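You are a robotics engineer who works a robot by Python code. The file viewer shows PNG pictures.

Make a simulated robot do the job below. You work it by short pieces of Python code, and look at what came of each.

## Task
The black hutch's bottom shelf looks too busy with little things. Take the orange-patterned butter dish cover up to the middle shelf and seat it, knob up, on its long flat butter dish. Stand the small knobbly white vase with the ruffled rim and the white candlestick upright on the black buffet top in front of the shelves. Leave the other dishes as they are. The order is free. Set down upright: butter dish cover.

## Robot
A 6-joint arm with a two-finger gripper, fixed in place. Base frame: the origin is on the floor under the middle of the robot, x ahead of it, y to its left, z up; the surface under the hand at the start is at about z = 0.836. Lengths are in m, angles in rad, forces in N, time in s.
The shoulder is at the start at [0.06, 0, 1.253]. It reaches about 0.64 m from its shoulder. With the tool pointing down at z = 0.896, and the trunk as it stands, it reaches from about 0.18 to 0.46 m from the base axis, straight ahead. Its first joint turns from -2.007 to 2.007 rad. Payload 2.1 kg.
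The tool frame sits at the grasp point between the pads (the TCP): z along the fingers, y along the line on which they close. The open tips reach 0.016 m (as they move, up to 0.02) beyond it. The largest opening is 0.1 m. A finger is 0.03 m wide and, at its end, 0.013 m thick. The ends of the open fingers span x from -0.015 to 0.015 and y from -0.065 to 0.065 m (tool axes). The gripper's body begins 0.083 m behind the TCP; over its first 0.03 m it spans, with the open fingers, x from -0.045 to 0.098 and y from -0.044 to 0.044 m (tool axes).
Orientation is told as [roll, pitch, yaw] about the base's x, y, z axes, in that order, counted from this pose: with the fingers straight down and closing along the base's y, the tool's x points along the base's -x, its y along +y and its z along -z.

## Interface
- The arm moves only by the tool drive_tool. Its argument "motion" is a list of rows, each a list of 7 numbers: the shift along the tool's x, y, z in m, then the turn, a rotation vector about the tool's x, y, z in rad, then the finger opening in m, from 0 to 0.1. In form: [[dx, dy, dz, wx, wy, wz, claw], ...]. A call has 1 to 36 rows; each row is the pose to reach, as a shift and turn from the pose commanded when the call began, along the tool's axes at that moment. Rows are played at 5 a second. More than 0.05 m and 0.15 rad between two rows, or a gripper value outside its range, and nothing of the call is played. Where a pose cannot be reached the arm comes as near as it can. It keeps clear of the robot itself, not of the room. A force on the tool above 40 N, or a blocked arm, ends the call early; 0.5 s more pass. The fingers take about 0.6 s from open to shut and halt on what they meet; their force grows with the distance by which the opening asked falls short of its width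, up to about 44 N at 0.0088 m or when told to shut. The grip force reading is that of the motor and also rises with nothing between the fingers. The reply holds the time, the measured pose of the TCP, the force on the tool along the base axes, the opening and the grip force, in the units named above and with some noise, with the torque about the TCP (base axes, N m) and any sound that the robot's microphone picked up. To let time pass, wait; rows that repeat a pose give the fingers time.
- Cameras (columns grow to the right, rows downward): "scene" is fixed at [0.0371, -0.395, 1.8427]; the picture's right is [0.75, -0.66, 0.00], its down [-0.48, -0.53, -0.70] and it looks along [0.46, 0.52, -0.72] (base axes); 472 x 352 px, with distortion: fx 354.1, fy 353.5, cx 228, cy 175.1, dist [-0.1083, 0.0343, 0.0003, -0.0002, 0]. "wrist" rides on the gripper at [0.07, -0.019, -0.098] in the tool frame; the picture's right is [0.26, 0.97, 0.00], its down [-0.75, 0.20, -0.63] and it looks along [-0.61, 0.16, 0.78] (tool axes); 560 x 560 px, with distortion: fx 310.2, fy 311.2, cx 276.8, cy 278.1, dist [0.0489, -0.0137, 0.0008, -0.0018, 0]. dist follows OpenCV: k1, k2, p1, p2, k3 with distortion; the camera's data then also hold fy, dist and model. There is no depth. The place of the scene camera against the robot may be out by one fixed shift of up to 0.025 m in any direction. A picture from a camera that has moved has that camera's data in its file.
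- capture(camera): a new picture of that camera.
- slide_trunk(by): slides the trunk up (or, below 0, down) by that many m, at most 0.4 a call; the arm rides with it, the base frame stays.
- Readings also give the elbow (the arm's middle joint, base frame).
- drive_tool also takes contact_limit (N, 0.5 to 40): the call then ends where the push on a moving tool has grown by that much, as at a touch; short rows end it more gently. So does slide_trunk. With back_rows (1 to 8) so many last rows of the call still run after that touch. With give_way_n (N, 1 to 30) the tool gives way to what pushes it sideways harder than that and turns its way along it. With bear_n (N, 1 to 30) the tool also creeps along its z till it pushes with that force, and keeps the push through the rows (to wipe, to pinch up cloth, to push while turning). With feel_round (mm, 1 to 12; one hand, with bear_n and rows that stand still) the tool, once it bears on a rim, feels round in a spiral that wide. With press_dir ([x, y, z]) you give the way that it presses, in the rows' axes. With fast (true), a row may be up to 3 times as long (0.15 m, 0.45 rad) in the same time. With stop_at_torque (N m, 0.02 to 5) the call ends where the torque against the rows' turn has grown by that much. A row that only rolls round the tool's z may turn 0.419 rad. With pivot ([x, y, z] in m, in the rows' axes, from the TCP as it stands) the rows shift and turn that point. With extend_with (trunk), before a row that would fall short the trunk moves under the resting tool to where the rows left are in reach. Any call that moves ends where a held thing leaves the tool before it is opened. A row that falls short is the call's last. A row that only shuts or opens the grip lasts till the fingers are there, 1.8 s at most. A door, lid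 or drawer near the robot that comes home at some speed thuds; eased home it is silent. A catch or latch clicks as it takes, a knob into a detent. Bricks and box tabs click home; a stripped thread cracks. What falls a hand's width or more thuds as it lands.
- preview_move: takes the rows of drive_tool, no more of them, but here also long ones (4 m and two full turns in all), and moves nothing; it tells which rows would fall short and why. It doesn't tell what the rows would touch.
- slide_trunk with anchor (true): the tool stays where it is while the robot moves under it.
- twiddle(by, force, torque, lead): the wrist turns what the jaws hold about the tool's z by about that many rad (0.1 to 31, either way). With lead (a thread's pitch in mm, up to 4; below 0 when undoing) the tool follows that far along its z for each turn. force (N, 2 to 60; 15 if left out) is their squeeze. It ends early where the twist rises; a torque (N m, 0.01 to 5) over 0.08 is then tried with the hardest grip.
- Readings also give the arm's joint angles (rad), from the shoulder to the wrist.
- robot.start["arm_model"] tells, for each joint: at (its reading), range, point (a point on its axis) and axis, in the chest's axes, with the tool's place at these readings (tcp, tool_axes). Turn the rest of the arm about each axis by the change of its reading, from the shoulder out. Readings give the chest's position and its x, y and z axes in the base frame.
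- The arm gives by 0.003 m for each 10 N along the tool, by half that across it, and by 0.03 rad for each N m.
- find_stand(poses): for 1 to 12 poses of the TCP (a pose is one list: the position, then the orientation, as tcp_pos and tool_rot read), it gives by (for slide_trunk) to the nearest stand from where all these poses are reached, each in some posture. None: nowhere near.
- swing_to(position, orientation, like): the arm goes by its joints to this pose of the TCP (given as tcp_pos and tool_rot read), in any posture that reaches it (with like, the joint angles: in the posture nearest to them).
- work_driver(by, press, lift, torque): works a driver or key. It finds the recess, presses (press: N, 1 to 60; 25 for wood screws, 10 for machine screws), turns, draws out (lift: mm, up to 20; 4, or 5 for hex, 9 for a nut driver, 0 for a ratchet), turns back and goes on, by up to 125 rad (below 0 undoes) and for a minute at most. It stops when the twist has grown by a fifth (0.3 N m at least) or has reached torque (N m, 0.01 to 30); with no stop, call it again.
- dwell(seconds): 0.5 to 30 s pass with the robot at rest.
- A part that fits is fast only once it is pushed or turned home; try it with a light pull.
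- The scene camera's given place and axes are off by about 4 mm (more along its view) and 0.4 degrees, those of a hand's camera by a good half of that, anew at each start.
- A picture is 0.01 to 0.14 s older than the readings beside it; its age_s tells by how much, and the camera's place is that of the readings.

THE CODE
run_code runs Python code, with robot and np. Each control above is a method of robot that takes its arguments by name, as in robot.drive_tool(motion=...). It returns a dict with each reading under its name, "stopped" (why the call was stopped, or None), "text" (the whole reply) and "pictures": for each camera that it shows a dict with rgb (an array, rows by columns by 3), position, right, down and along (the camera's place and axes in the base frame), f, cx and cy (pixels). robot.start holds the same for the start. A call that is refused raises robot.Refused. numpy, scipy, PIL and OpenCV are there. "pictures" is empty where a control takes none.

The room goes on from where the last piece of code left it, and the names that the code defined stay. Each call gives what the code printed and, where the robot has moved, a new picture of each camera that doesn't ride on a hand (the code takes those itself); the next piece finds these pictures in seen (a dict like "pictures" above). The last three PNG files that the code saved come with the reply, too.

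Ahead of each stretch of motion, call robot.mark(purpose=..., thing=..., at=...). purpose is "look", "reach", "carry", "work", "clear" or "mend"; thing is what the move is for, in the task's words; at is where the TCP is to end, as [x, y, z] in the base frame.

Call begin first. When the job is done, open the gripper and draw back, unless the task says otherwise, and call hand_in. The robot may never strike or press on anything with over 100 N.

Request:
begin()

```text
The code runs in /workdir/runs/start0.
time_s: 0.0
tcp_pos: [0.2262, 0.1687, 1.3494]
tool_rot: [0.001, 0.0, 0.0]
wrist_force: [0.2, 0.9, -0.5]
ft_torque: [-0.01, -0.03, -0.02]
width: 0.1
grasp_force: 0.1
joint angles: [-0.794, 0.145, 0.0, 1.038, 0.0, 1.958, 0.794]
elbow: [0.1052, 0.0438, 1.4653]
trunk travel left (down, up): [-0.888, 0.102]
chest position: [-0.0003, 0.0005, 1.2523]
chest axes: [[1.0, -0.0002, 0.0], [0.0002, 1.0, -0.0002], [0.0, 0.0002, 1.0]]
at 0 s; pictures: scene
```

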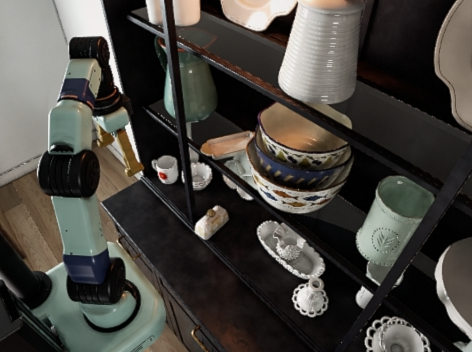

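```python
import cv2, json
from PIL import Image
st=robot.start
print({k:v for k,v in st.items() if k not in('pictures',)})
def save(p,name,s=1,crop=None):
    im=Image.fromarray(p['rgb'].astype(np.uint8))
    if crop: im=im.crop(crop)
    im=im.resize((int(im.width*s),int(im.height*s)),Image.LANCZOS)
    im.save(name)
r=robot.capture(camera='scene'); S0=r['pictures']['scene']
print({k:v for k,v in S0.items() if k!='rgb'})
save(S0,'s0.png',3)
r=robot.capture(camera='wrist'); W0=r['pictures']['wrist']
print({k:v for k,v in W0.items() if k!='rgb'})
save(W0,'w0.png',2)
```

```text
{'stopped': None, 'text': 'time_s: 0.0\ntcp_pos: [0.2262, 0.1687, 1.3494]\ntool_rot: [0.001, 0.0, 0.0]\nwrist_force: [0.2, 0.9, -0.5]\nft_torque: [-0.01, -0.03, -0.02]\nwidth: 0.1\ngrasp_force: 0.1\njoint angles: [-0.794, 0.145, 0.0, 1.038, 0.0, 1.958, 0.794]\nelbow: [0.1052, 0.0438, 1.4653]\ntrunk travel left (down, up): [-0.888, 0.102]\nchest position: [-0.0003, 0.0005, 1.2523]\nchest axes: [[1.0, -0.0002, 0.0], [0.0002, 1.0, -0.0002], [0.0, 0.0002, 1.0]]', 'time_s': 0.0, 'tcp_pos': [0.2262, 0.1687, 1.3494], 'tool_rot': [0.001, 0.0, 0.0], 'wrist_force': [0.2, 0.9, -0.5], 'ft_torque': [-0.01, -0.03, -0.02], 'width': 0.1, 'grasp_force': 0.1, 'joint angles': [-0.794, 0.145, 0.0, 1.038, 0.0, 1.958, 0.794], 'elbow': [0.1052, 0.0438, 1.4653], 'trunk travel left (down, up)': [-0.888, 0.102], 'chest position': [-0.0003, 0.0005, 1.2523], 'chest axes': [[1.0, -0.0002, 0.0], [0.0002, 1.0, -0.0002], [0.0, 0.0002, 1.0]], 'arm_model': {'at': [-0.7936, 0.14451, 0.0, 1.03917, -0.00017, 1.95774, 0.79378], 'range': [[-1.95477, 1.95477], [-0.31416, 2.70526], [0.0, 0.0], [0.03491, 2.56563], [-2.86234, 2.86234], [-2.00713, 2.00713], [-3.00197, 3.00197]], 'point': [[0.06, -0.0003, -0.1], [0.06, -0.0003, 0.0], [0.0666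, 0.0064, 0.0649], [0.1029, 0.0433, 0.2118], [0.1369, 0.0778, 0.264], [0.2259, 0.1683, 0.3157], [0.2259, 0.1683, 0.2457]], 'axis': [[0.0, 0.0002, -1.0], [-0.7129, 0.7013, 0.0002], [0.0, 0.0, 0.0], [-0.7129, 0.7013, 0.0002], [0.6494, 0.6601, 0.3776], [-0.7129, 0.7013, 0.0001], [0.0, 0.0002, -1.0]], 'slides': [False, False, False, False, False, False, False], 'tcp': [0.2259, 0.1683, 0.0957], 'tool_axes': [[-1.0, 0.0002, 0.0], [0.0002, 1.0, 0.0002], [0.0, 0.0002, -1.0]]}}
{'position': array([ 0.0371, -0.395 ,  1.8427]), 'right': array([ 0.747 , -0.6649,  0.    ]), 'down': array([-0.4755, -0.5343, -0.6989]), 'along': array([ 0.4647,  0.522 , -0.7152]), 'f': 354.1, 'cx': 228.0, 'cy': 175.1, 'fy': 353.5, 'dist': array([-0.1083,  0.0343,  0.0003, -0.0002,  0.    ]), 'model': 'radial', 'age_s': 0.029}
{'position': array([0.1552, 0.1492, 1.4465]), 'right': array([-2.585e-01,  9.660e-01, -7.000e-04]), 'down': array([0.7505, 0.2013, 0.6295]), 'along': array([ 0.6082,  0.1621, -0.777 ]), 'f': 310.2, 'cx': 276.8, 'cy': 278.1, 'fy': 311.2, 'dist': array([ 0.0489, -0.0137,  0.0008, -0.0018,  0.    ]), 'model': 'radial', 'age_s': 0.026}
at 0 s; pictures: s0.png, w0.png
```

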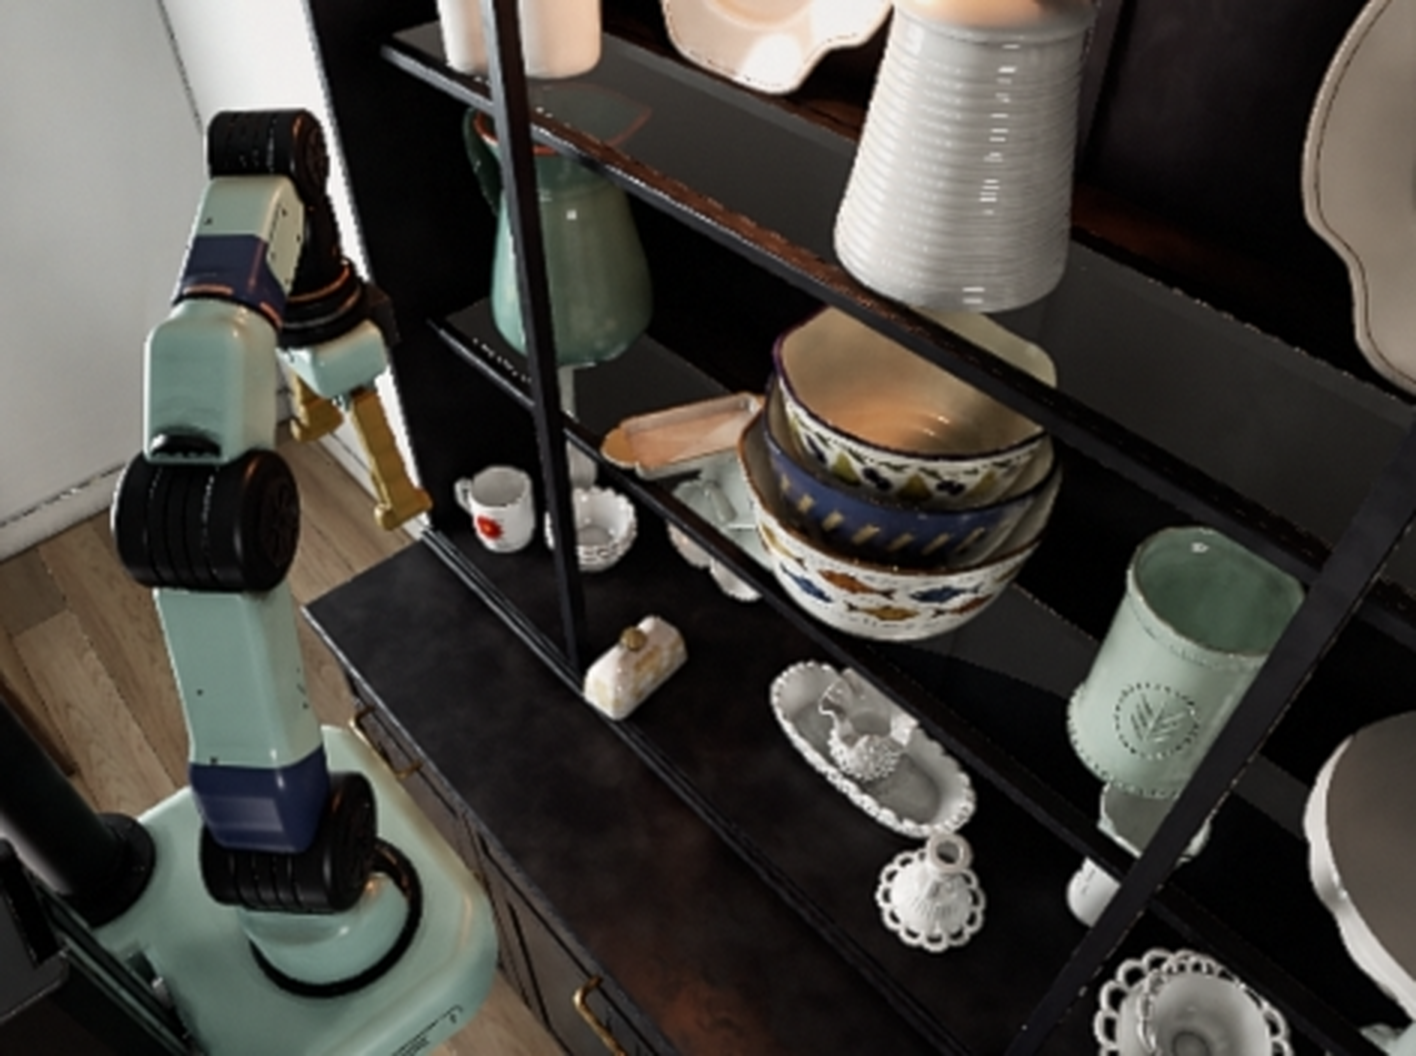

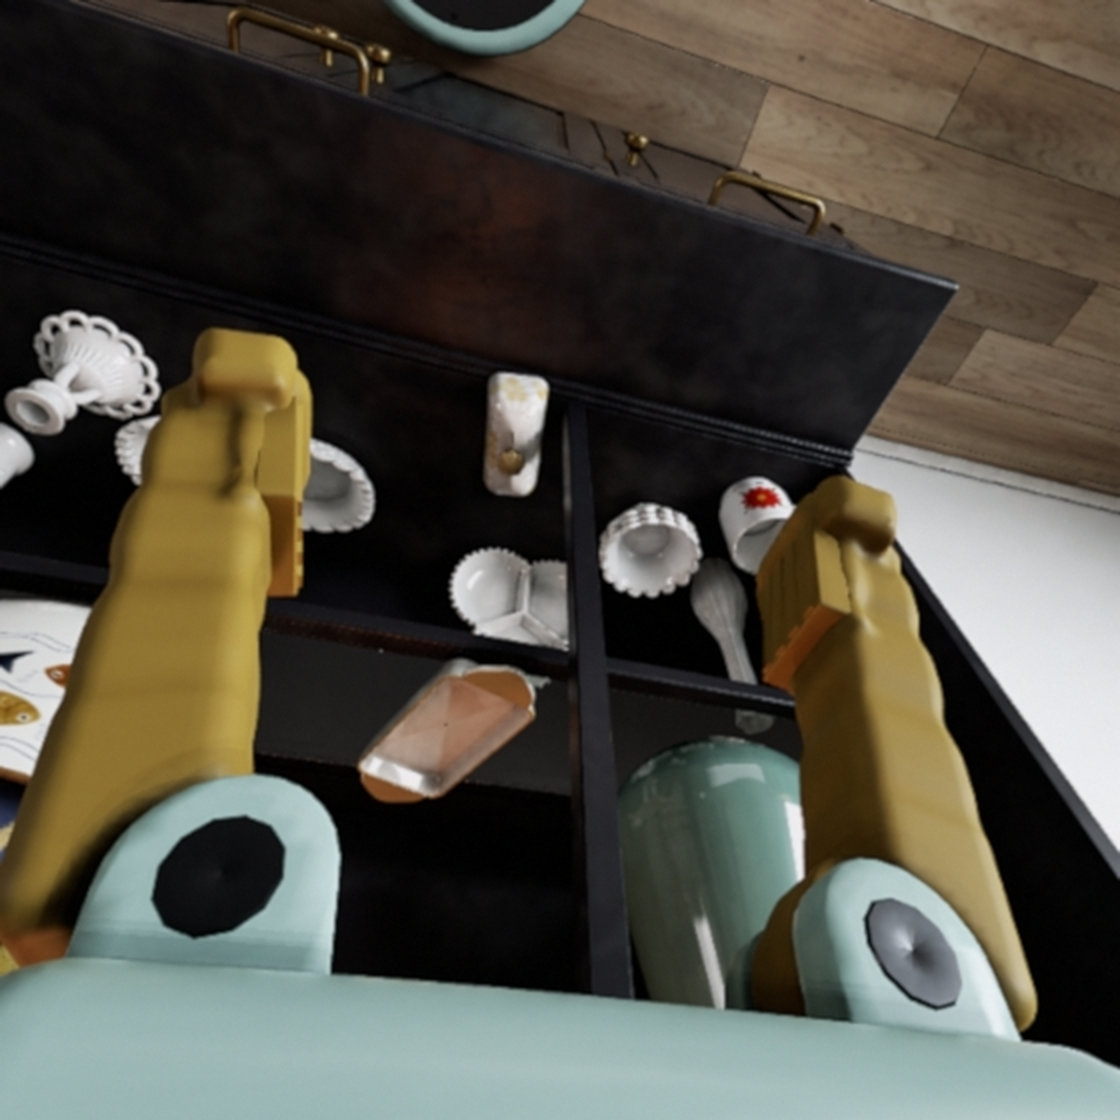

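```python
def K(p): return np.array([[p['f'],0,p['cx']],[0,p.get('fy',p['f']),p['cy']],[0,0,1.]])
def ray(p,uv):
    q=cv2.undistortPoints(np.array([[uv]],float),K(p),np.array(p['dist'],float))[0,0]
    d=q[0]*np.array(p['right'])+q[1]*np.array(p['down'])+np.array(p['along'])
    return np.array(p['position'],float),d/np.linalg.norm(d)
def proj(p,X):
    X=np.atleast_2d(np.array(X,float))-np.array(p['position'])
    C=np.stack([X@np.array(p['right']),X@np.array(p['down']),X@np.array(p['along'])],1)
    return cv2.projectPoints(C,np.zeros(3),np.zeros(3),K(p),np.array(p['dist'],float))[0][:,0]
def onz(p,uv,z):
    o,d=ray(p,uv); return o+d*(z-o[2])/d[2]
def tri(obs):
    A=np.zeros((3,3));b=np.zeros(3);R=[]
    for p,uv in obs:
        o,d=ray(p,uv);M=np.eye(3)-np.outer(d,d);A+=M;b+=M@o;R.append((o,d))
    X=np.linalg.solve(A,b)
    return X,[round(float(np.linalg.norm(np.cross(X-o,d))),4) for o,d in R]
from PIL import ImageDraw
def zoom(p,name,box,s=6,gamma=1.0,marks=None,step=10):
    a=p['rgb'].astype(float)/255
    a=(a**gamma*255).astype(np.uint8)
    im=Image.fromarray(a).crop(box); im=im.resize((im.width*s,im.height*s),Image.BICUBIC)
    d=ImageDraw.Draw(im)
    for u in range((box[0]+step-1)//step*step,box[2],step):
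        x=(u-box[0]+.5)*s; d.line([x,0,x,8],fill=(255,255,0)); d.text((x+2,8),str(u),fill=(255,255,0))
    for v in range((box[1]+step-1)//step*step,box[3],step):
        y=(v-box[1]+.5)*s; d.line([0,y,8,y],fill=(255,255,0)); d.text((10,y-5),str(v),fill=(255,255,0))
    if marks is not None:
        for u,v in marks:
            x=(u-box[0]+.5)*s;y=(v-box[1]+.5)*s
            d.ellipse([x-2,y-2,x+2,y+2],fill=(255,0,0))
    im.save(name)
def avg(cam,n=6):
    ps=[robot.capture(camera=cam)['pictures'][cam] for i in range(n)]
    p=dict(ps[-1]); p['rgb']=np.mean([q['rgb'].astype(float) for q in ps],0)
    for k in('position','right','down','along'): p[k]=np.mean([q[k] for q in ps],0)
    return p
S0=avg('scene');W0=avg('wrist')
zoom(S0,'a.png',(170,110,290,260),8,0.7)
zoom(W0,'b.png',(160,170,320,420),5,0.7)
zoom(S0,'c.png',(240,200,380,340),8,0.8)
```

```text
at 0 s; pictures: a.png, b.png, c.png
```

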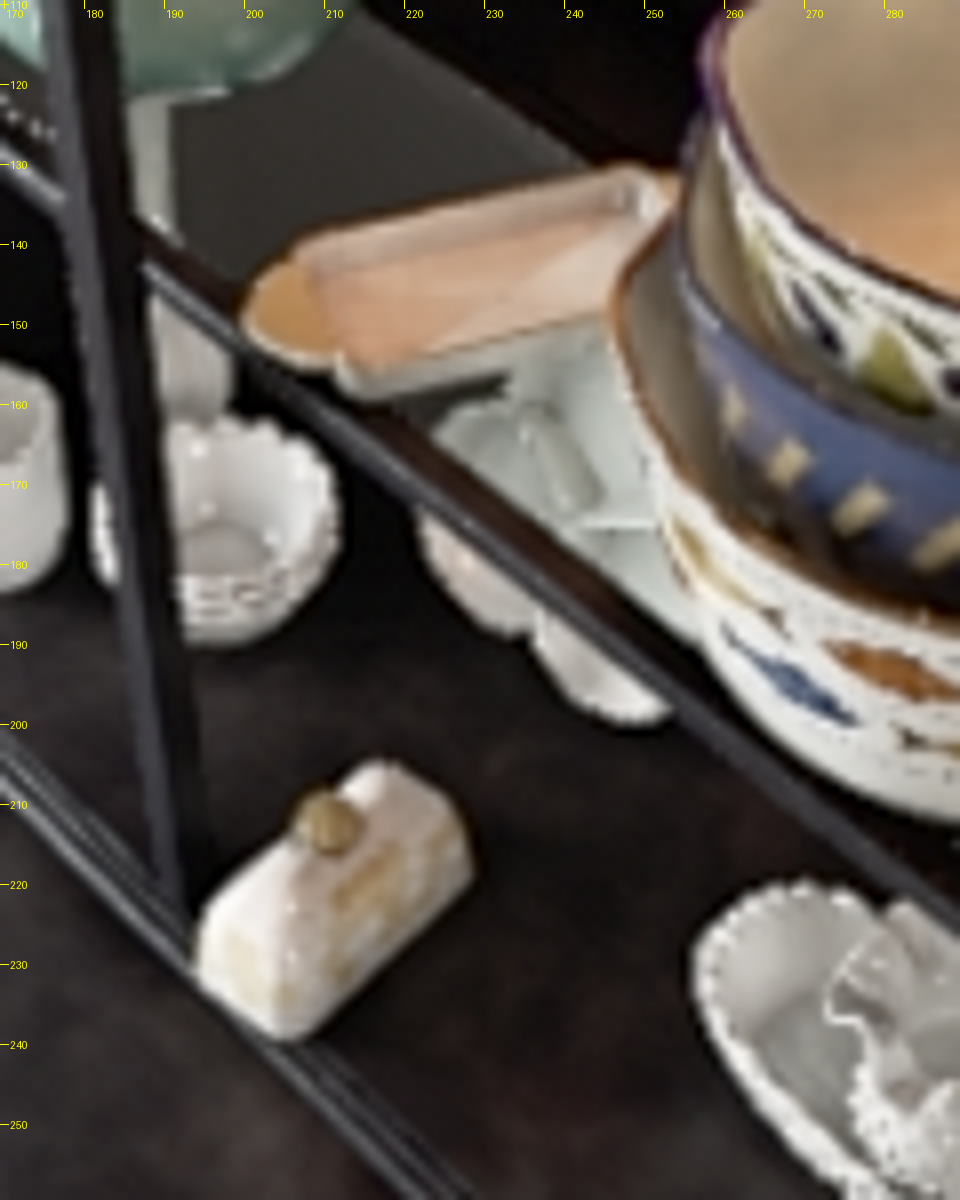

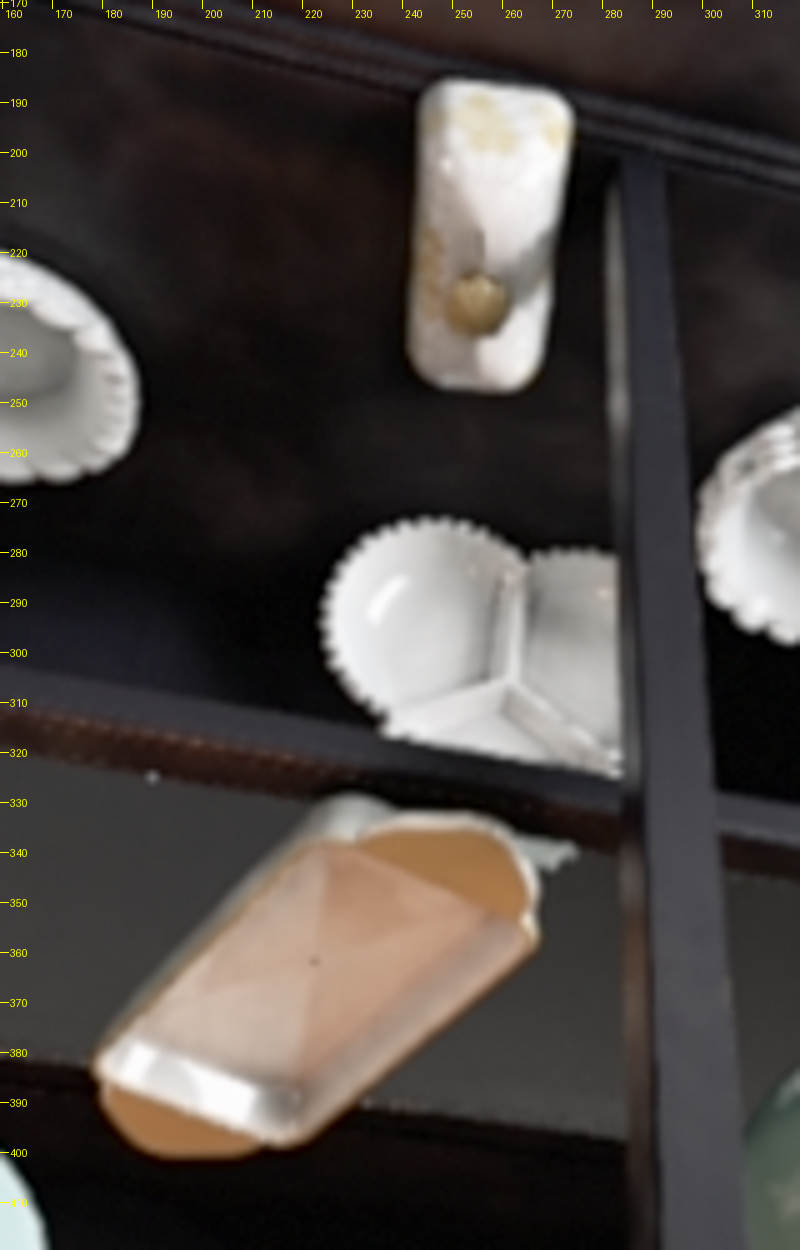

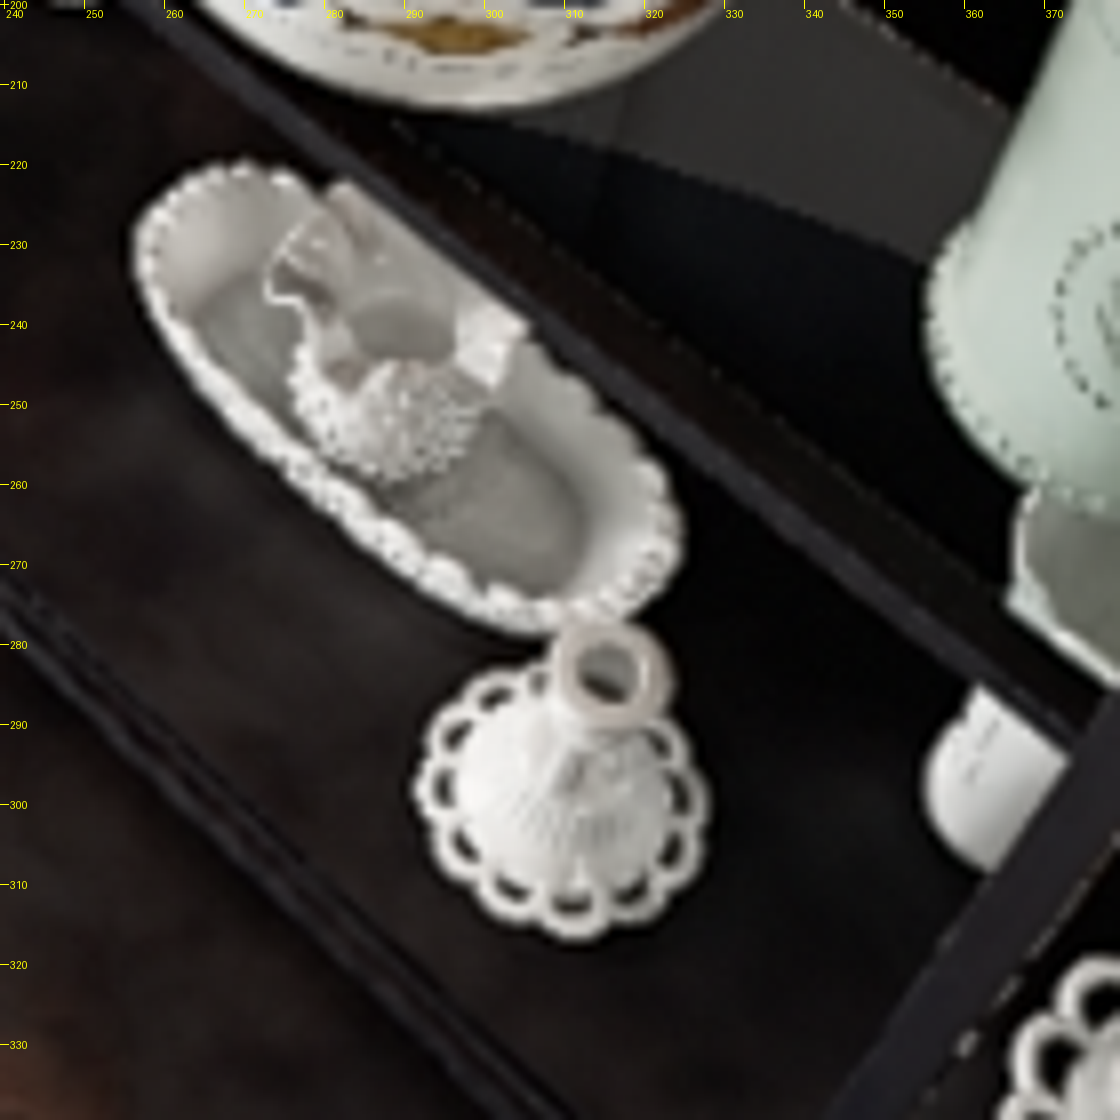

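```python
zoom(W0,'a.png',(0,130,200,330),6,0.8)
zoom(W0,'b.png',(0,0,560,560),2,0.5,step=20)
zoom(S0,'c.png',(0,0,472,352),3,0.5,step=20)
print('knob',tri([(S0,(210.3,212.2)),(W0,(255.3,230.3))]))
print('buffet corner',tri([(S0,(101,202.5)),(W0,(479,143))]))
print('candle top',tri([(S0,(315.7,283.3)),(W0,(15.5,205))]))
print('dish far-left corner',tri([(S0,(248,130.5)),(W0,(217,398.5))]))
print('dish near-left corner',tri([(S0,(206.5,140)),(W0,(266.5,357))]))
```

```text
knob (array([0.47441968, 0.18979835, 0.91366038]), [0.0066, 0.0066])
buffet corner (array([0.23439189, 0.55399523, 0.8331093 ]), [0.0071, 0.0071])
candle top (array([ 0.51377174, -0.21606869,  0.94837567]), [0.0066, 0.0066])
dish far-left corner (array([0.62714216, 0.17895767, 1.1841387 ]), [0.0051, 0.0051])
dish near-left corner (array([0.51047888, 0.23066477, 1.18009663]), [0.0052, 0.0052])
at 0 s; pictures: a.png, b.png, c.png
```

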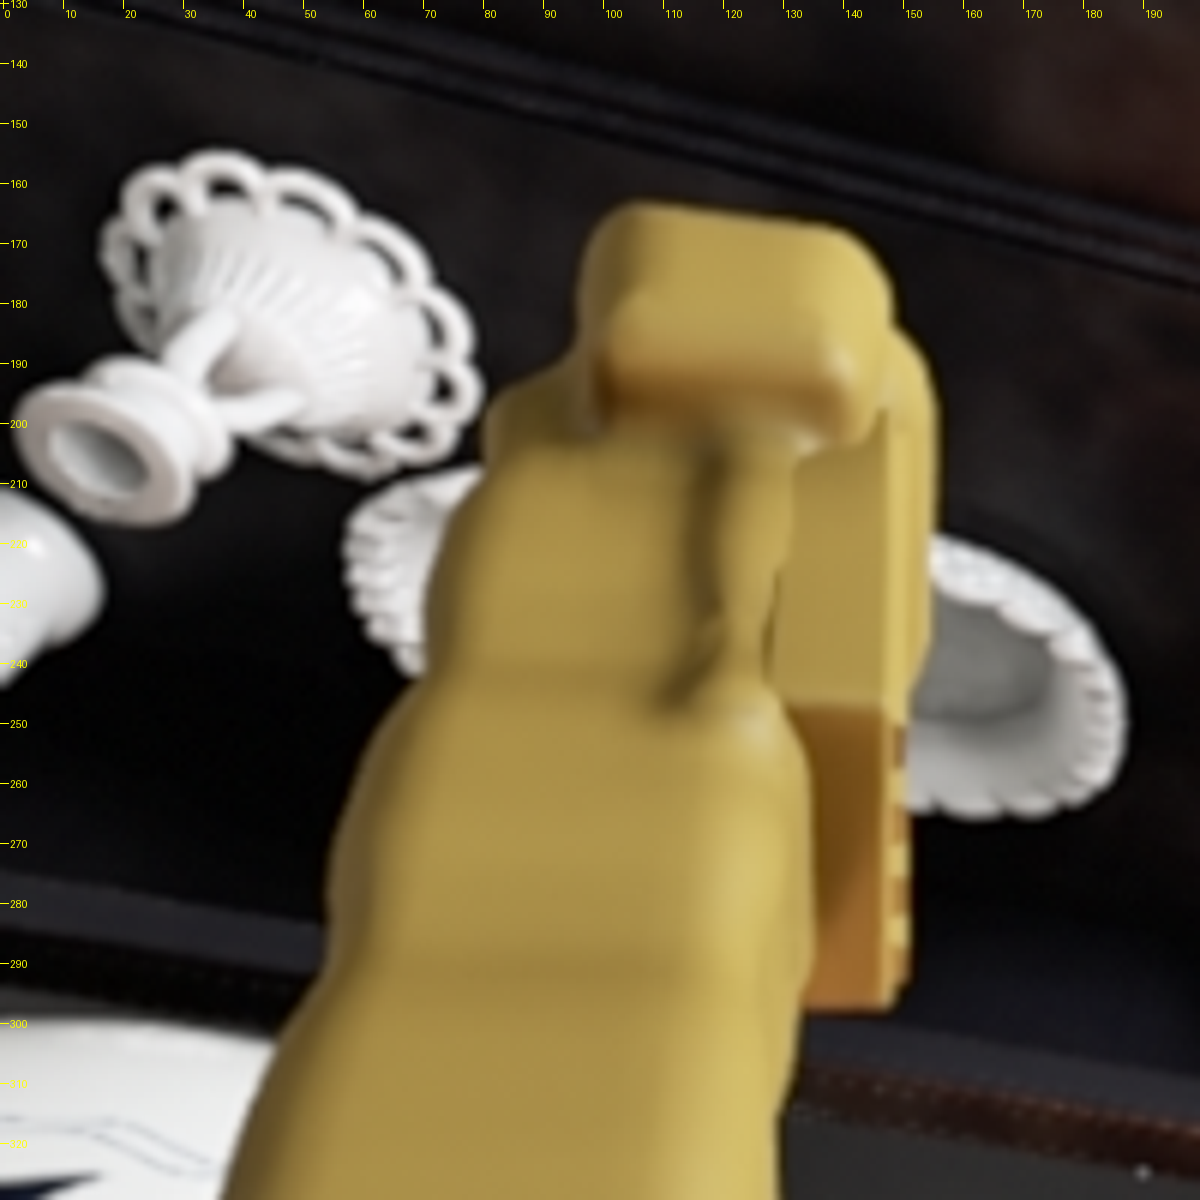

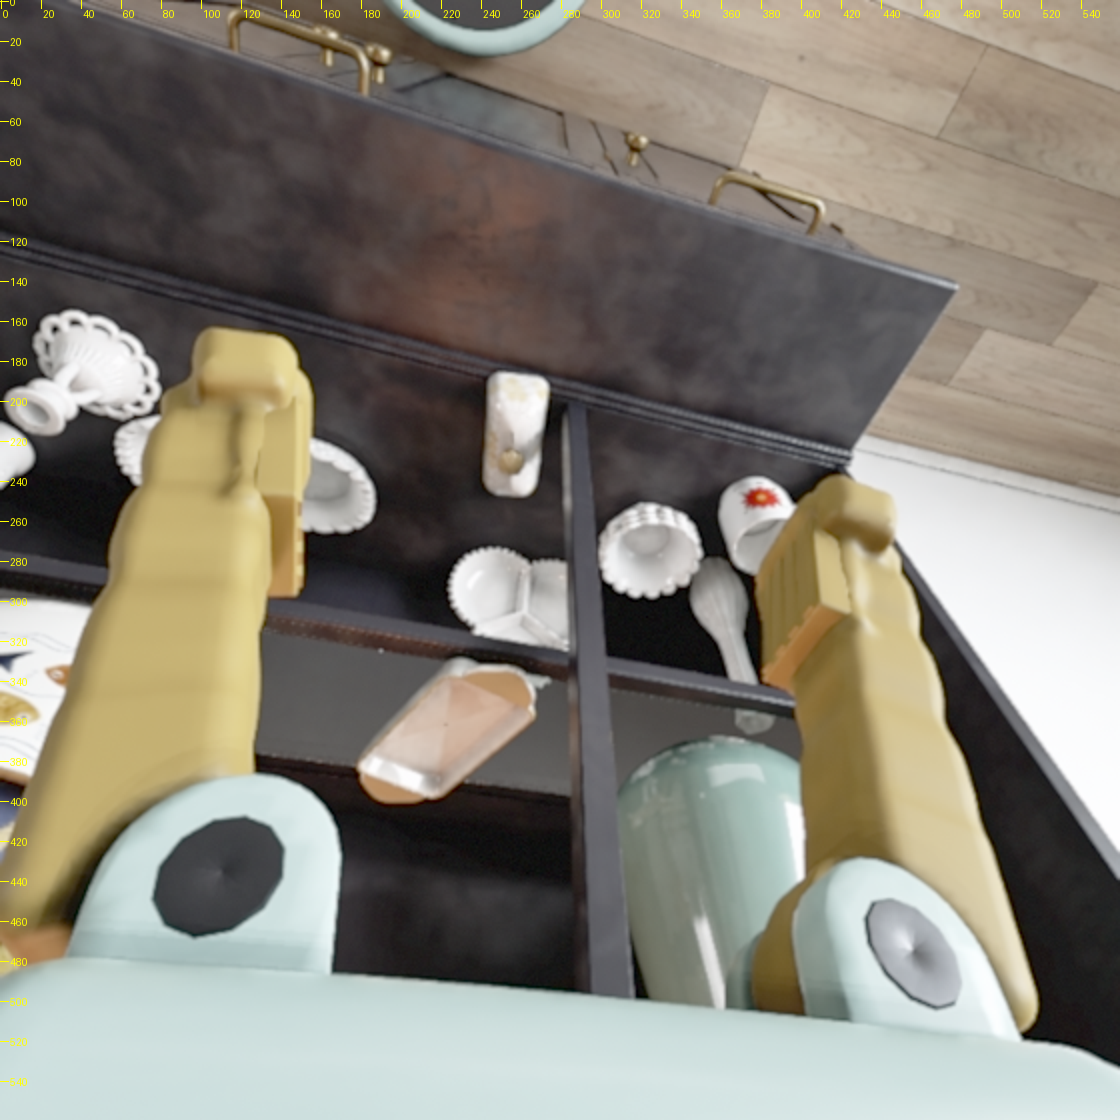

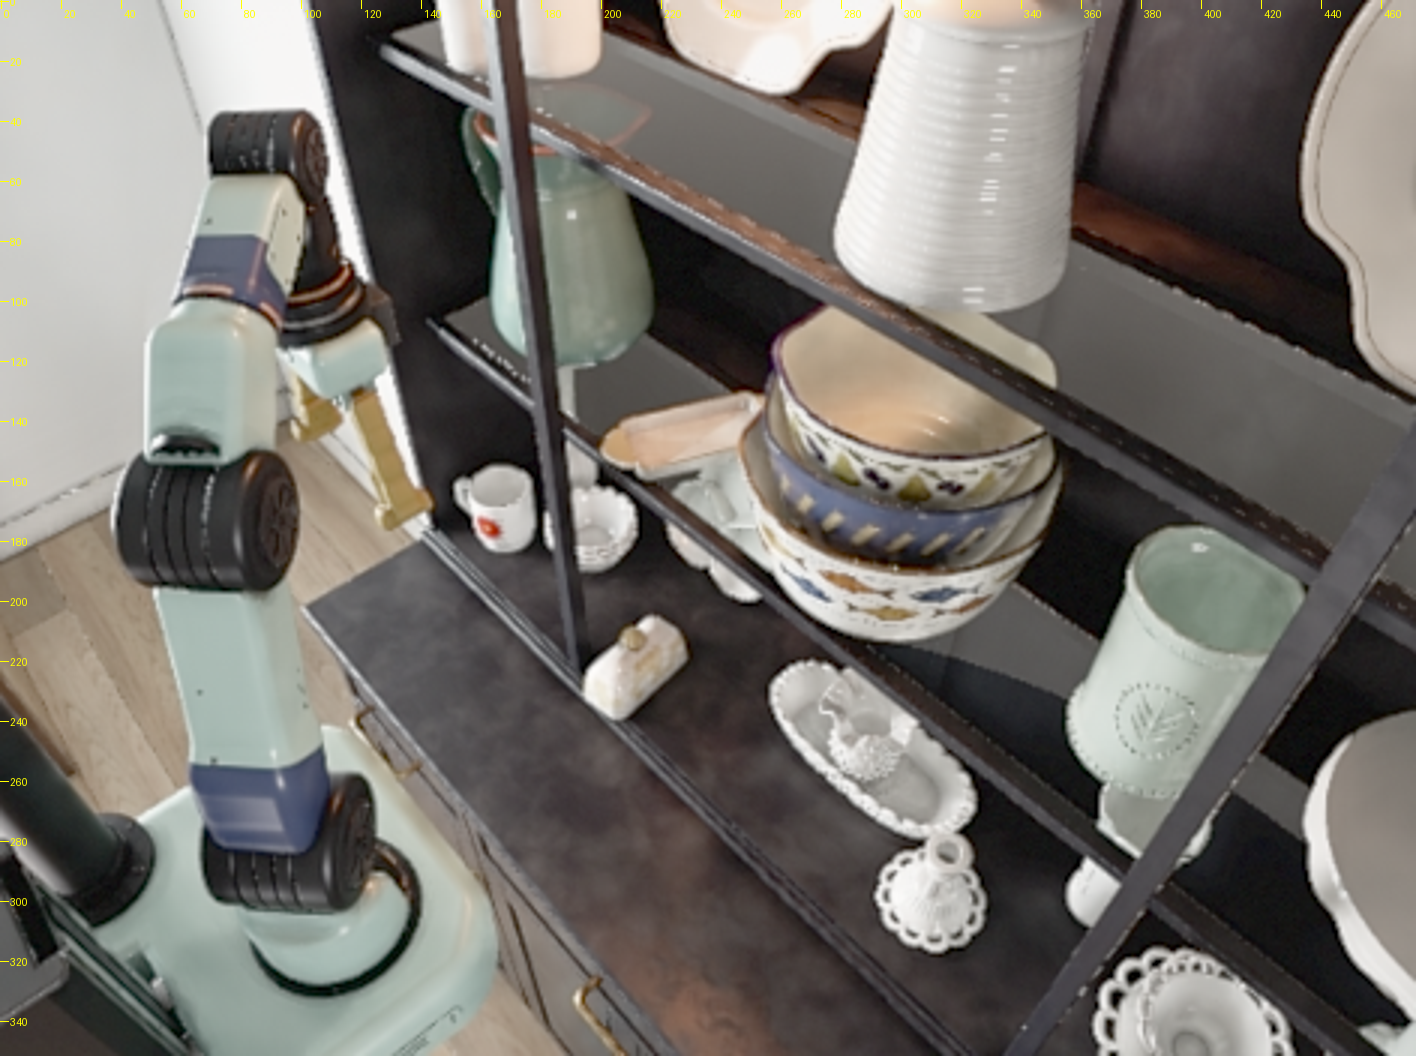

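```python
tcp=np.array([0.2262,0.1687,1.3494])
pts=[tcp+np.array([sx*0.015,sy*yy,-0.016]) for sx in(-1,1) for sy in(-1,1) for yy in (0.052,0.065)]
zoom(S0,'a.png',(85,100,165,190),12,0.7,marks=proj(S0,pts))
zoom(W0,'b.png',(0,100,560,400),2,0.7,marks=proj(W0,pts),step=20)
print(proj(S0,pts))
for n,uv in dict(corner=(479,143),e1=(40,0),e2=(240,66),e3=(380,113),side=(426,229),hb1=(0,122),hb2=(240,183),hb3=(330,204)).items():
    print(n,onz(W0,uv,0.836).round(4))
for n,uv in dict(corner=(101,202.5),e1=(160,276),e2=(222,350),side=(141,179)).items():
    print(n,onz(S0,uv,0.836).round(4))
```

```text
[[124.45084013 174.99312213]
 [127.69852518 178.44223693]
 [100.79049751 149.74597103]
 [ 98.09788404 146.8596878 ]
 [137.08373126 168.09799452]
 [140.40377301 171.41832802]
 [112.83819237 143.7599414 ]
 [110.07254009 140.97379246]]
corner [0.2273 0.5546 0.836 ]
e1 [ 0.2258 -0.183   0.836 ]
e2 [0.2244 0.1063 0.836 ]
e3 [0.2273 0.3556 0.836 ]
side [0.4113 0.5614 0.836 ]
hb1 [ 0.4186 -0.2827  0.836 ]
hb2 [0.4139 0.141  0.836 ]
hb3 [0.4094 0.3334 0.836 ]
corner [0.2405 0.5487 0.836 ]
e1 [0.2369 0.1504 0.836 ]
e2 [ 0.2351 -0.1482  0.836 ]
side [0.4197 0.5526 0.836 ]
at 0 s; pictures: a.png, b.png
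```

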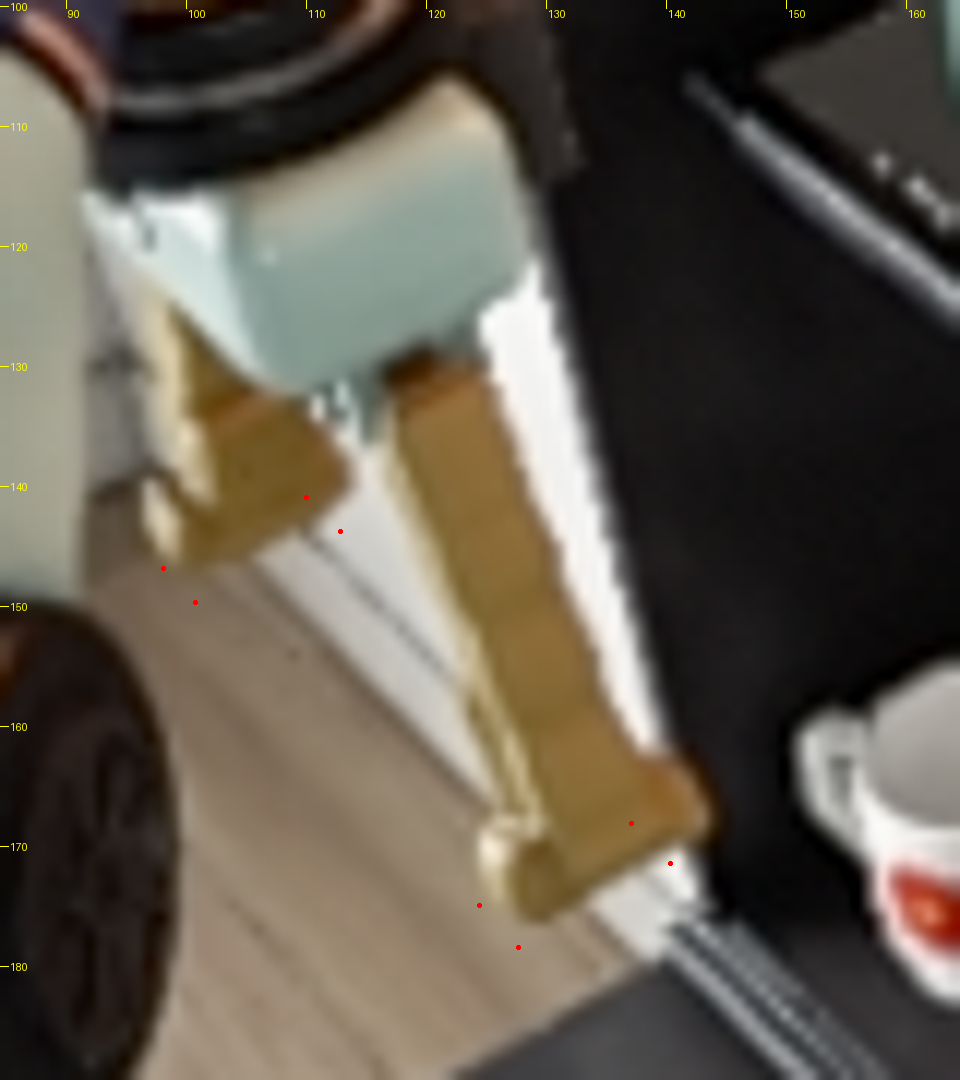

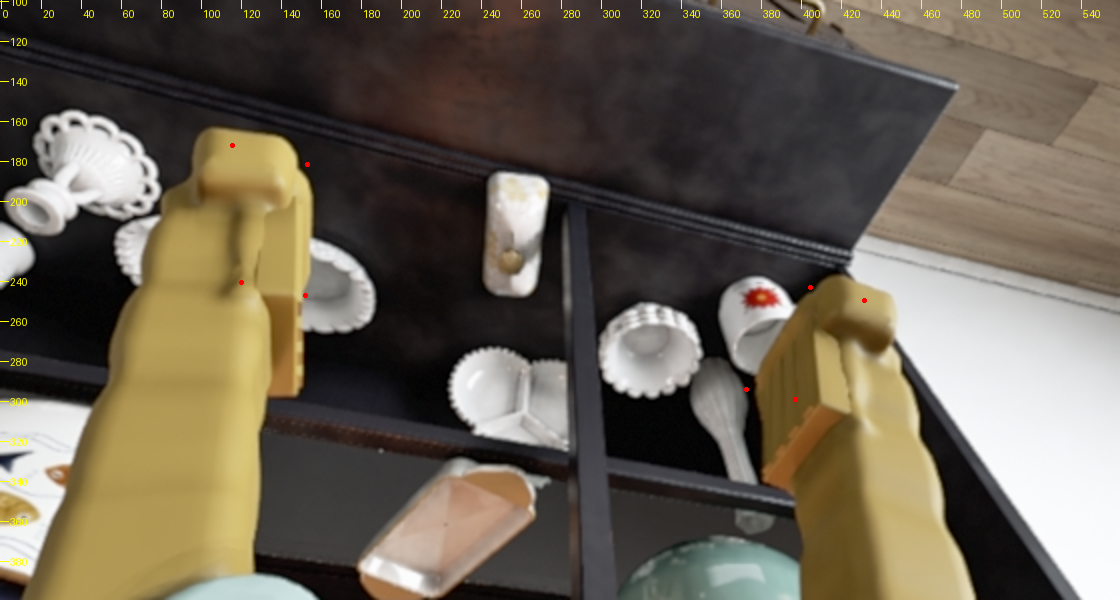

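```python
from scipy.optimize import least_squares
from scipy.spatial.transform import Rotation as Rot
def adj(p,dt,dr):
    q=dict(p);R=Rot.from_rotvec(dr).as_matrix()
    q['position']=np.array(p['position'])+dt
    for k in('right','down','along'): q[k]=R@np.array(p[k])
    return q
corr={'knob':((210.3,212.2),(255.3,230.3)),'corner':((101,202.5),(479,143)),'candle':((315.7,283.3),(15.8,205.3)),
 'dfl':((248,130.5),(217,398.5)),'dnl':((206.5,140),(266.5,357)),'flower':((162,175.5),(380.3,248.3))}
def res(x):
    S=adj(S0,x[:3],x[3:6]);r=[]
    for i,(n,(a,b)) in enumerate(corr.items()):
        X=x[6+3*i:9+3*i]
        r+=list((proj(S,X)[0]-a)/0.7)+list((proj(W0,X)[0]-b)/1.0)
        if n=='corner': r.append((X[2]-0.836)/0.003)
    r+=list((proj(S,tcp+[-0.015,-0.065,-0.016])[0]-(128,177))/2)+list((proj(S,tcp+[-0.015,0.052,-0.016])[0]-(100,147.5))/2)
    r+=list(x[:3]/0.015)+list(x[3:6]/0.005)
    return np.array(r)
x0=np.r_[np.zeros(6),np.concatenate([tri([(S0,a),(W0,b)])[0] for a,b in corr.values()])]
o=least_squares(res,x0);print(o.x[:6].round(4),o.fun.round(1));print(dict(zip(corr,o.x[6:].reshape(-1,3).round(4).tolist())))
SC=(o.x[:3].copy(),o.x[3:6].copy());S=adj(S0,*SC)
def onx(p,uv,x):
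    o,d=ray(p,uv); return o+d*(x-o[0])/d[0]
def line_y(obs):
    # line parallel to y seen in several views
    A=[];b=[]
    for p,uv in obs:
        o,d=ray(p,uv);n=np.array([d[2],-d[0]]);n/=np.linalg.norm(n);A.append(n);b.append(n@o[[0,2]])
    return np.linalg.lstsq(np.array(A),np.array(b),rcond=None)[0]
print('mid shelf front top',line_y([(S,(230,177)),(S,(340,261.5)),(W0,(200,313.5)),(W0,(280,326))]))
print('post base',onz(W0,(284,200.5),0.85),onz(W0,(293,203),0.85),onz(S,(189,221),0.85),onz(S,(192,223),0.85))
for uv in [(284,300),(287,380),(290,450),(294,495),(300,300),(308,400),(316,495)]: print(uv,onx(W0,uv,0.425).round(3))
for uv in [(340,345),(380,290),(440,190),(465,145)]: print('R post',uv,onx(S,uv,0.425).round(3))
for uv in [(200,55),(300,112),(420,180)]: print('upper shelf',onx(S,uv,0.485).round(3))
for uv in [(230,177),(340,261.5)]: print('mid shelf',onx(S,uv,0.485).round(3))
```

```text
[ 0.0008  0.0028 -0.0106  0.0048  0.0092  0.0016] [-0.2  0.3 -0.   0.3 -1.1 -0.6 -0.7  0.  -0.2 -0.1  0.1 -0.   0.1  0.
  0.2  0.   0.1 -0.   0.4  0.1  0.3 -0.1  0.2  0.   0.2  1.1 -0.8  1.4
 -0.3  0.1  0.2 -0.7  1.   1.8  0.3]
{'knob': [0.4628, 0.1881, 0.9216], 'corner': [0.2278, 0.5538, 0.8353], 'candle': [0.5028, -0.2105, 0.9536], 'dfl': [0.6106, 0.1759, 1.1885], 'dnl': [0.4964, 0.226, 1.1854], 'flower': [0.4484, 0.4508, 0.9027]}
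mid shelf front top [0.48220739 1.13986504]
post base [0.42065107 0.23512936 0.85      ] [0.42111723 0.25458446 0.85      ] [0.41769588 0.25343713 0.85      ] [0.42020272 0.2397322  0.85      ]
(284, 300) [0.425 0.231 1.145]
(287, 380) [0.425 0.232 1.264]
(290, 450) [0.425 0.233 1.33 ]
(294, 495) [0.425 0.235 1.362]
(300, 300) [0.425 0.254 1.138]
(308, 400) [0.425 0.253 1.282]
(316, 495) [0.425 0.253 1.36 ]
R post (340, 345) [ 0.425 -0.355  0.94 ]
R post (380, 290) [ 0.425 -0.359  1.243]
R post (440, 190) [ 0.425 -0.353  1.508]
R post (465, 145) [ 0.425 -0.351  1.582]
upper shelf [0.485 0.213 1.454]
upper shelf [ 0.485 -0.081  1.451]
upper shelf [ 0.485 -0.316  1.455]
mid shelf [0.485 0.114 1.13 ]
mid shelf [ 0.485 -0.253  1.141]
at 0 s; pictures: none, as the robot has not moved
```

```python
AM=st['arm_model'];q0=np.array(AM['at']);PT=np.array(AM['point']);AX=np.array(AM['axis']);RG=np.array(AM['range'])
R0=np.diag([-1.,1,-1])
def fk(q,cz=1.2523):
    R=np.eye(3);t=np.zeros(3);P=[]
    for i in range(7):
        P.append(R@PT[i]+t+[0,0,cz])
        if i==2: continue
        Ri=Rot.from_rotvec(AX[i]/np.linalg.norm(AX[i])*(q[i]-q0[i])).as_matrix()
        t=R@(PT[i]-Ri@PT[i])+t;R=R@Ri
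    return R@(np.array(AM['tcp'])+[0,0,0.0012])+t+[0,0,cz],R@np.array(AM['tool_axes']).T,np.array(P)
def ori(tilt,yaw,roll=0):
    return Rot.from_euler('xyz',[np.radians(roll),-np.radians(tilt),np.radians(yaw)]).as_matrix()@R0
def rpy(R): return Rot.from_matrix(R@R0.T).as_euler('xyz')
def Rof(r): return Rot.from_euler('xyz',r).as_matrix()@R0
IDX=[0,1,3,4,5,6]
def ik(p,R,qi,cz=1.2523):
    def f(x):
        q=np.zeros(7);q[IDX]=x;pp,RR,_=fk(q,cz)
        return np.r_[(pp-p)*5,Rot.from_matrix(RR@R.T).as_rotvec(),(x-qi[IDX])*1e-3]
    o=least_squares(f,np.clip(qi[IDX],RG[IDX,0]+1e-4,RG[IDX,1]-1e-4),bounds=(RG[IDX,0],RG[IDX,1]))
    q=np.zeros(7);q[IDX]=o.x
    return q,np.linalg.norm(o.fun[:6])
np.set_printoptions(suppress=True,precision=4,linewidth=150)
for name,p,t,y in [('pick',[0.465,0.188,0.925],40,45),('pick',[0.465,0.188,0.925],45,40),('dish',[0.555,0.17,1.24],40,10),('dish',[0.555,0.17,1.24],45,10),('vase',[0.57,-0.07,0.91],45,-8),('candle',[0.505,-0.21,0.94],40,-25),('set',[0.33,-0.22,0.92],40,-39),('set',[0.33,-0.1,0.89],45,-20)]:
    for cz in(1.35,1.2523,1.15,1.05):
        q,e=ik(np.array(p),ori(t,y),np.array([-.3,1,0,1,0,.6,0]),cz)
        print(name,t,y,cz,q.round(2),round(e,3),'wrist',fk(q,cz)[2][5].round(3),'elbow',fk(q,cz)[2][3].round(3))
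for z in (1.15,1.1,0.3,0.2):
    print(z,[onz(S,uv,z).round(3) for uv in[(112,243),(165,305),(160,335),(105,305)]],onz(W0,(243,27),z))
```

```text
pick 40 45 1.35 [-0.28  1.86  0.    0.82 -1.09 -0.36  0.67] 0.0 wrist [0.366 0.089 1.093] elbow [0.253 0.056 1.259]
pick 40 45 1.2523 [-0.28  1.35  0.    1.44  2.27  0.42 -2.71] 0.0 wrist [0.366 0.089 1.093] elbow [0.271 0.061 1.271]
pick 40 45 1.15 [-0.28  0.94  0.    1.69  1.94  0.34 -2.36] 0.0 wrist [0.366 0.089 1.093] elbow [0.246 0.054 1.254]
pick 40 45 1.05 [-0.28  0.62  0.    1.71  1.08  0.36 -1.45] 0.0 wrist [0.366 0.089 1.093] elbow [0.206 0.042 1.21 ]
pick 45 40 1.35 [-0.3   1.87  0.    0.91 -0.65 -0.47  0.31] 0.0 wrist [0.346 0.089 1.08 ] elbow [0.251 0.059 1.257]
pick 45 40 1.2523 [-0.3   1.37  0.    1.52 -0.54 -0.56  0.19] 0.0 wrist [0.346 0.089 1.08 ] elbow [0.27  0.065 1.267]
pick 45 40 1.15 [-0.3   0.94  0.    1.8   2.45  0.44 -2.79] 0.0 wrist [0.346 0.089 1.08 ] elbow [0.246 0.057 1.254]
pick 45 40 1.05 [-0.3   0.59  0.    1.85  1.72  0.28 -2.02] 0.0 wrist [0.346 0.089 1.08 ] elbow [0.2   0.043 1.214]
dish 40 10 1.35 [-0.39  0.89  0.    1.1  -0.3   0.48  0.43] 0.0 wrist [0.416 0.146 1.408] elbow [0.235 0.071 1.463]
dish 40 10 1.2523 [-0.39  0.85  0.    0.7  -0.17  0.91  0.27] 0.0 wrist [0.416 0.146 1.408] elbow [0.231 0.07  1.373]
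dish 40 10 1.15 [-0.39  0.85  0.    0.28 -0.14  1.22  0.2 ] 0.133 wrist [0.388 0.134 1.383] elbow [0.23  0.069 1.271]
dish 40 10 1.05 [-0.39  0.69  0.    0.28 -0.14  1.23  0.18] 0.343 wrist [0.35  0.118 1.336] elbow [0.211 0.061 1.199]
dish 45 10 1.35 [-0.4   0.84  0.    1.27 -0.56  0.3   0.69] 0.0 wrist [0.403 0.143 1.395] elbow [0.229 0.07  1.473]
dish 45 10 1.2523 [-0.4   0.73  0.    1.   -0.26  0.66  0.36] 0.0 wrist [0.403 0.143 1.395] elbow [0.215 0.064 1.395]
dish 45 10 1.15 [-0.4   0.86  0.    0.28 -0.17  1.18  0.21] 0.07 wrist [0.388 0.137 1.382] elbow [0.23  0.071 1.27 ]
dish 45 10 1.05 [-0.39  0.7   0.    0.28 -0.16  1.18  0.19] 0.28 wrist [0.35  0.12  1.335] elbow [0.211 0.062 1.198]
vase 45 -8 1.35 [ 0.13  2.11  0.    0.28  0.05 -0.06 -0.05] 0.174 wrist [ 0.387 -0.045  1.084] elbow [ 0.23  -0.023  1.212]
vase 45 -8 1.2523 [ 0.13  1.63  0.    0.88  0.03 -0.15 -0.02] 0.0 wrist [ 0.417 -0.048  1.065] elbow [ 0.274 -0.029  1.209]
vase 45 -8 1.15 [ 0.13  1.18  0.    1.31  0.03 -0.13 -0.03] 0.0 wrist [ 0.417 -0.048  1.065] elbow [ 0.271 -0.029  1.206]
vase 45 -8 1.05 [ 0.13  0.86  0.    1.4  -0.04  0.1   0.05] 0.0 wrist [ 0.417 -0.048  1.065] elbow [ 0.244 -0.025  1.17 ]
candle 40 -25 1.35 [ 0.44  2.04  0.    0.28  0.03  0.12 -0.03] 0.012 wrist [ 0.375 -0.149  1.108] elbow [ 0.224 -0.078  1.225]
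candle 40 -25 1.2523 [ 0.44  1.38  0.    1.21 -0.02 -0.15  0.02] 0.0 wrist [ 0.378 -0.151  1.108] elbow [ 0.259 -0.094  1.264]
candle 40 -25 1.15 [ 0.44  0.99  0.    1.45 -0.45 -0.01  0.44] 0.0 wrist [ 0.378 -0.15   1.108] elbow [ 0.24  -0.086  1.244]
candle 40 -25 1.05 [ 0.44  0.72  0.    1.44  0.01  0.29 -0.02] 0.0 wrist [ 0.378 -0.151  1.108] elbow [ 0.211 -0.072  1.194]
set 40 -39 1.35 [ 0.68  1.7   0.    1.61 -0.   -0.87 -0.  ] 0.0 wrist [ 0.221 -0.131  1.088] elbow [ 0.225 -0.135  1.291]
set 40 -39 1.2523 [ 0.68  1.26  0.    2.08 -0.   -0.89 -0.  ] 0.0 wrist [ 0.221 -0.131  1.088] elbow [ 0.228 -0.138  1.291]
set 40 -39 1.15 [ 0.68  0.76  0.    2.36 -0.   -0.67 -0.  ] 0.0 wrist [ 0.221 -0.131  1.088] elbow [ 0.193 -0.109  1.288]
set 40 -39 1.05 [ 0.68  0.27  0.    2.39 -0.01 -0.22  0.01] 0.0 wrist [ 0.221 -0.131  1.088] elbow [ 0.128 -0.056  1.252]
set 45 -20 1.35 [ 0.36  1.96  0.    1.62 -0.01 -1.22 -0.01] 0.0 wrist [ 0.185 -0.047  1.045] elbow [ 0.239 -0.068  1.24 ]
set 45 -20 1.2523 [ 0.36  1.54  0.    2.19 -0.01 -1.37 -0.01] 0.0 wrist [ 0.185 -0.047  1.045] elbow [ 0.265 -0.077  1.229]
set 45 -20 1.15 [ 0.36  1.04  0.    2.57 -0.01 -1.24 -0.01] 0.039 wrist [ 0.191 -0.05   1.041] elbow [ 0.251 -0.072  1.234]
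set 45 -20 1.05 [ 0.36  0.3   0.    2.57 -0.02 -0.4   0.01] 0.171 wrist [ 0.226 -0.063  1.063] elbow [ 0.148 -0.033  1.249]
1.15 [array([0.13 , 0.124, 1.15 ]), array([ 0.137, -0.079,  1.15 ]), array([ 0.095, -0.123,  1.15 ]), array([0.044, 0.001, 1.15 ])] [0.1654 0.1263 1.15  ]
1.1 [array([0.137, 0.162, 1.1  ]), array([ 0.144, -0.056,  1.1  ]), array([ 0.099, -0.103,  1.1  ]), array([0.045, 0.029, 1.1  ])] [0.1672 0.1225 1.1   ]
0.3 [array([0.245, 0.768, 0.3  ]), array([0.261, 0.31 , 0.3  ]), array([0.166, 0.213, 0.3  ]), array([0.052, 0.49 , 0.3  ])] [0.1948 0.0608 0.3   ]
0.2 [array([0.258, 0.844, 0.2  ]), array([0.275, 0.356, 0.2  ]), array([0.174, 0.253, 0.2  ]), array([0.053, 0.548, 0.2  ])] [0.1983 0.0531 0.2   ]
at 0 s; pictures: none, as the robot has not moved
```

```python
from scipy.interpolate import PchipInterpolator
G=np.array([0.465,0.188,0.93]);RG_=ori(45,42)
pre=G-0.10*RG_[:,2]
qpre,e=ik(pre,RG_,np.array([-.25,1.2,0,1.8,-.5,-.7,0.1]));print(pre,qpre,e)
qs=np.array(st['joint angles'])
def jpath(s):
    q=qs+(qpre-qs)*s
    u=np.clip((s-0.72)/0.28,0,1);q[4]=qpre[4]*u*u*(3-2*u)
    return q
for s in np.linspace(0,1,11):
    p,R,P=fk(jpath(s));cam=p+R@np.array([0.07,-0.019,-0.098])
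    print(round(s,1),jpath(s).round(2),p.round(3),np.degrees(rpy(R)).round(0),'wrist',P[5].round(3),'cam',cam.round(3))
```

```text
[0.4125 0.1407 1.0007] [-0.1565  0.9533  0.      2.1137 -0.621  -0.7237  0.0609] 5.720970445032936e-07
0.0 [-0.79  0.14  0.    1.04 -0.    1.96  0.79] [0.226 0.168 1.349] [ 0. -0.  0.] wrist [0.226 0.168 1.568] cam [0.156 0.149 1.447]
0.1 [-0.73  0.23  0.    1.15 -0.    1.69  0.72] [0.274 0.191 1.31 ] [ 3. -3.  0.] wrist [0.261 0.18  1.528] cam [0.199 0.167 1.402]
0.2 [-0.67  0.31  0.    1.25 -0.    1.42  0.65] [0.32  0.204 1.268] [ 6. -7.  1.] wrist [0.293 0.183 1.484] cam [0.239 0.175 1.354]
0.3 [-0.6   0.39  0.    1.36 -0.    1.15  0.57] [0.362 0.207 1.225] [  8. -11.   1.] wrist [0.319 0.178 1.437] cam [0.275 0.174 1.303]
0.4 [-0.54  0.47  0.    1.47 -0.    0.89  0.5 ] [0.397 0.202 1.182] [  9. -16.   1.] wrist [0.338 0.166 1.39 ] cam [0.305 0.166 1.253]
0.5 [-0.48  0.55  0.    1.58 -0.    0.62  0.43] [0.426 0.188 1.141] [ 10. -21.   1.] wrist [0.351 0.149 1.342] cam [0.328 0.151 1.203]
0.6 [-0.41  0.63  0.    1.68 -0.    0.35  0.35] [0.447 0.169 1.103] [ 10. -26.   1.] wrist [0.355 0.128 1.297] cam [0.345 0.131 1.156]
0.7 [-0.35  0.71  0.    1.79 -0.    0.08  0.28] [0.46  0.145 1.069] [ 10. -31.   1.] wrist [0.351 0.105 1.254] cam [0.353 0.107 1.113]
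0.8 [-0.28  0.79  0.    1.9  -0.12 -0.19  0.21] [0.463 0.123 1.04 ] [  5. -36.  10.] wrist [0.34  0.081 1.216] cam [0.357 0.076 1.076]
0.9 [-0.22  0.87  0.    2.01 -0.44 -0.46  0.13] [0.444 0.128 1.016] [ -2. -40.  32.] wrist [0.321 0.058 1.183] cam [0.354 0.052 1.046]
1.0 [-0.16  0.95  0.    2.11 -0.62 -0.72  0.06] [0.412 0.141 1.001] [ -0. -45.  42.] wrist [0.297 0.037 1.155] cam [0.337 0.047 1.021]
at 0 s; pictures: none, as the robot has not moved
```

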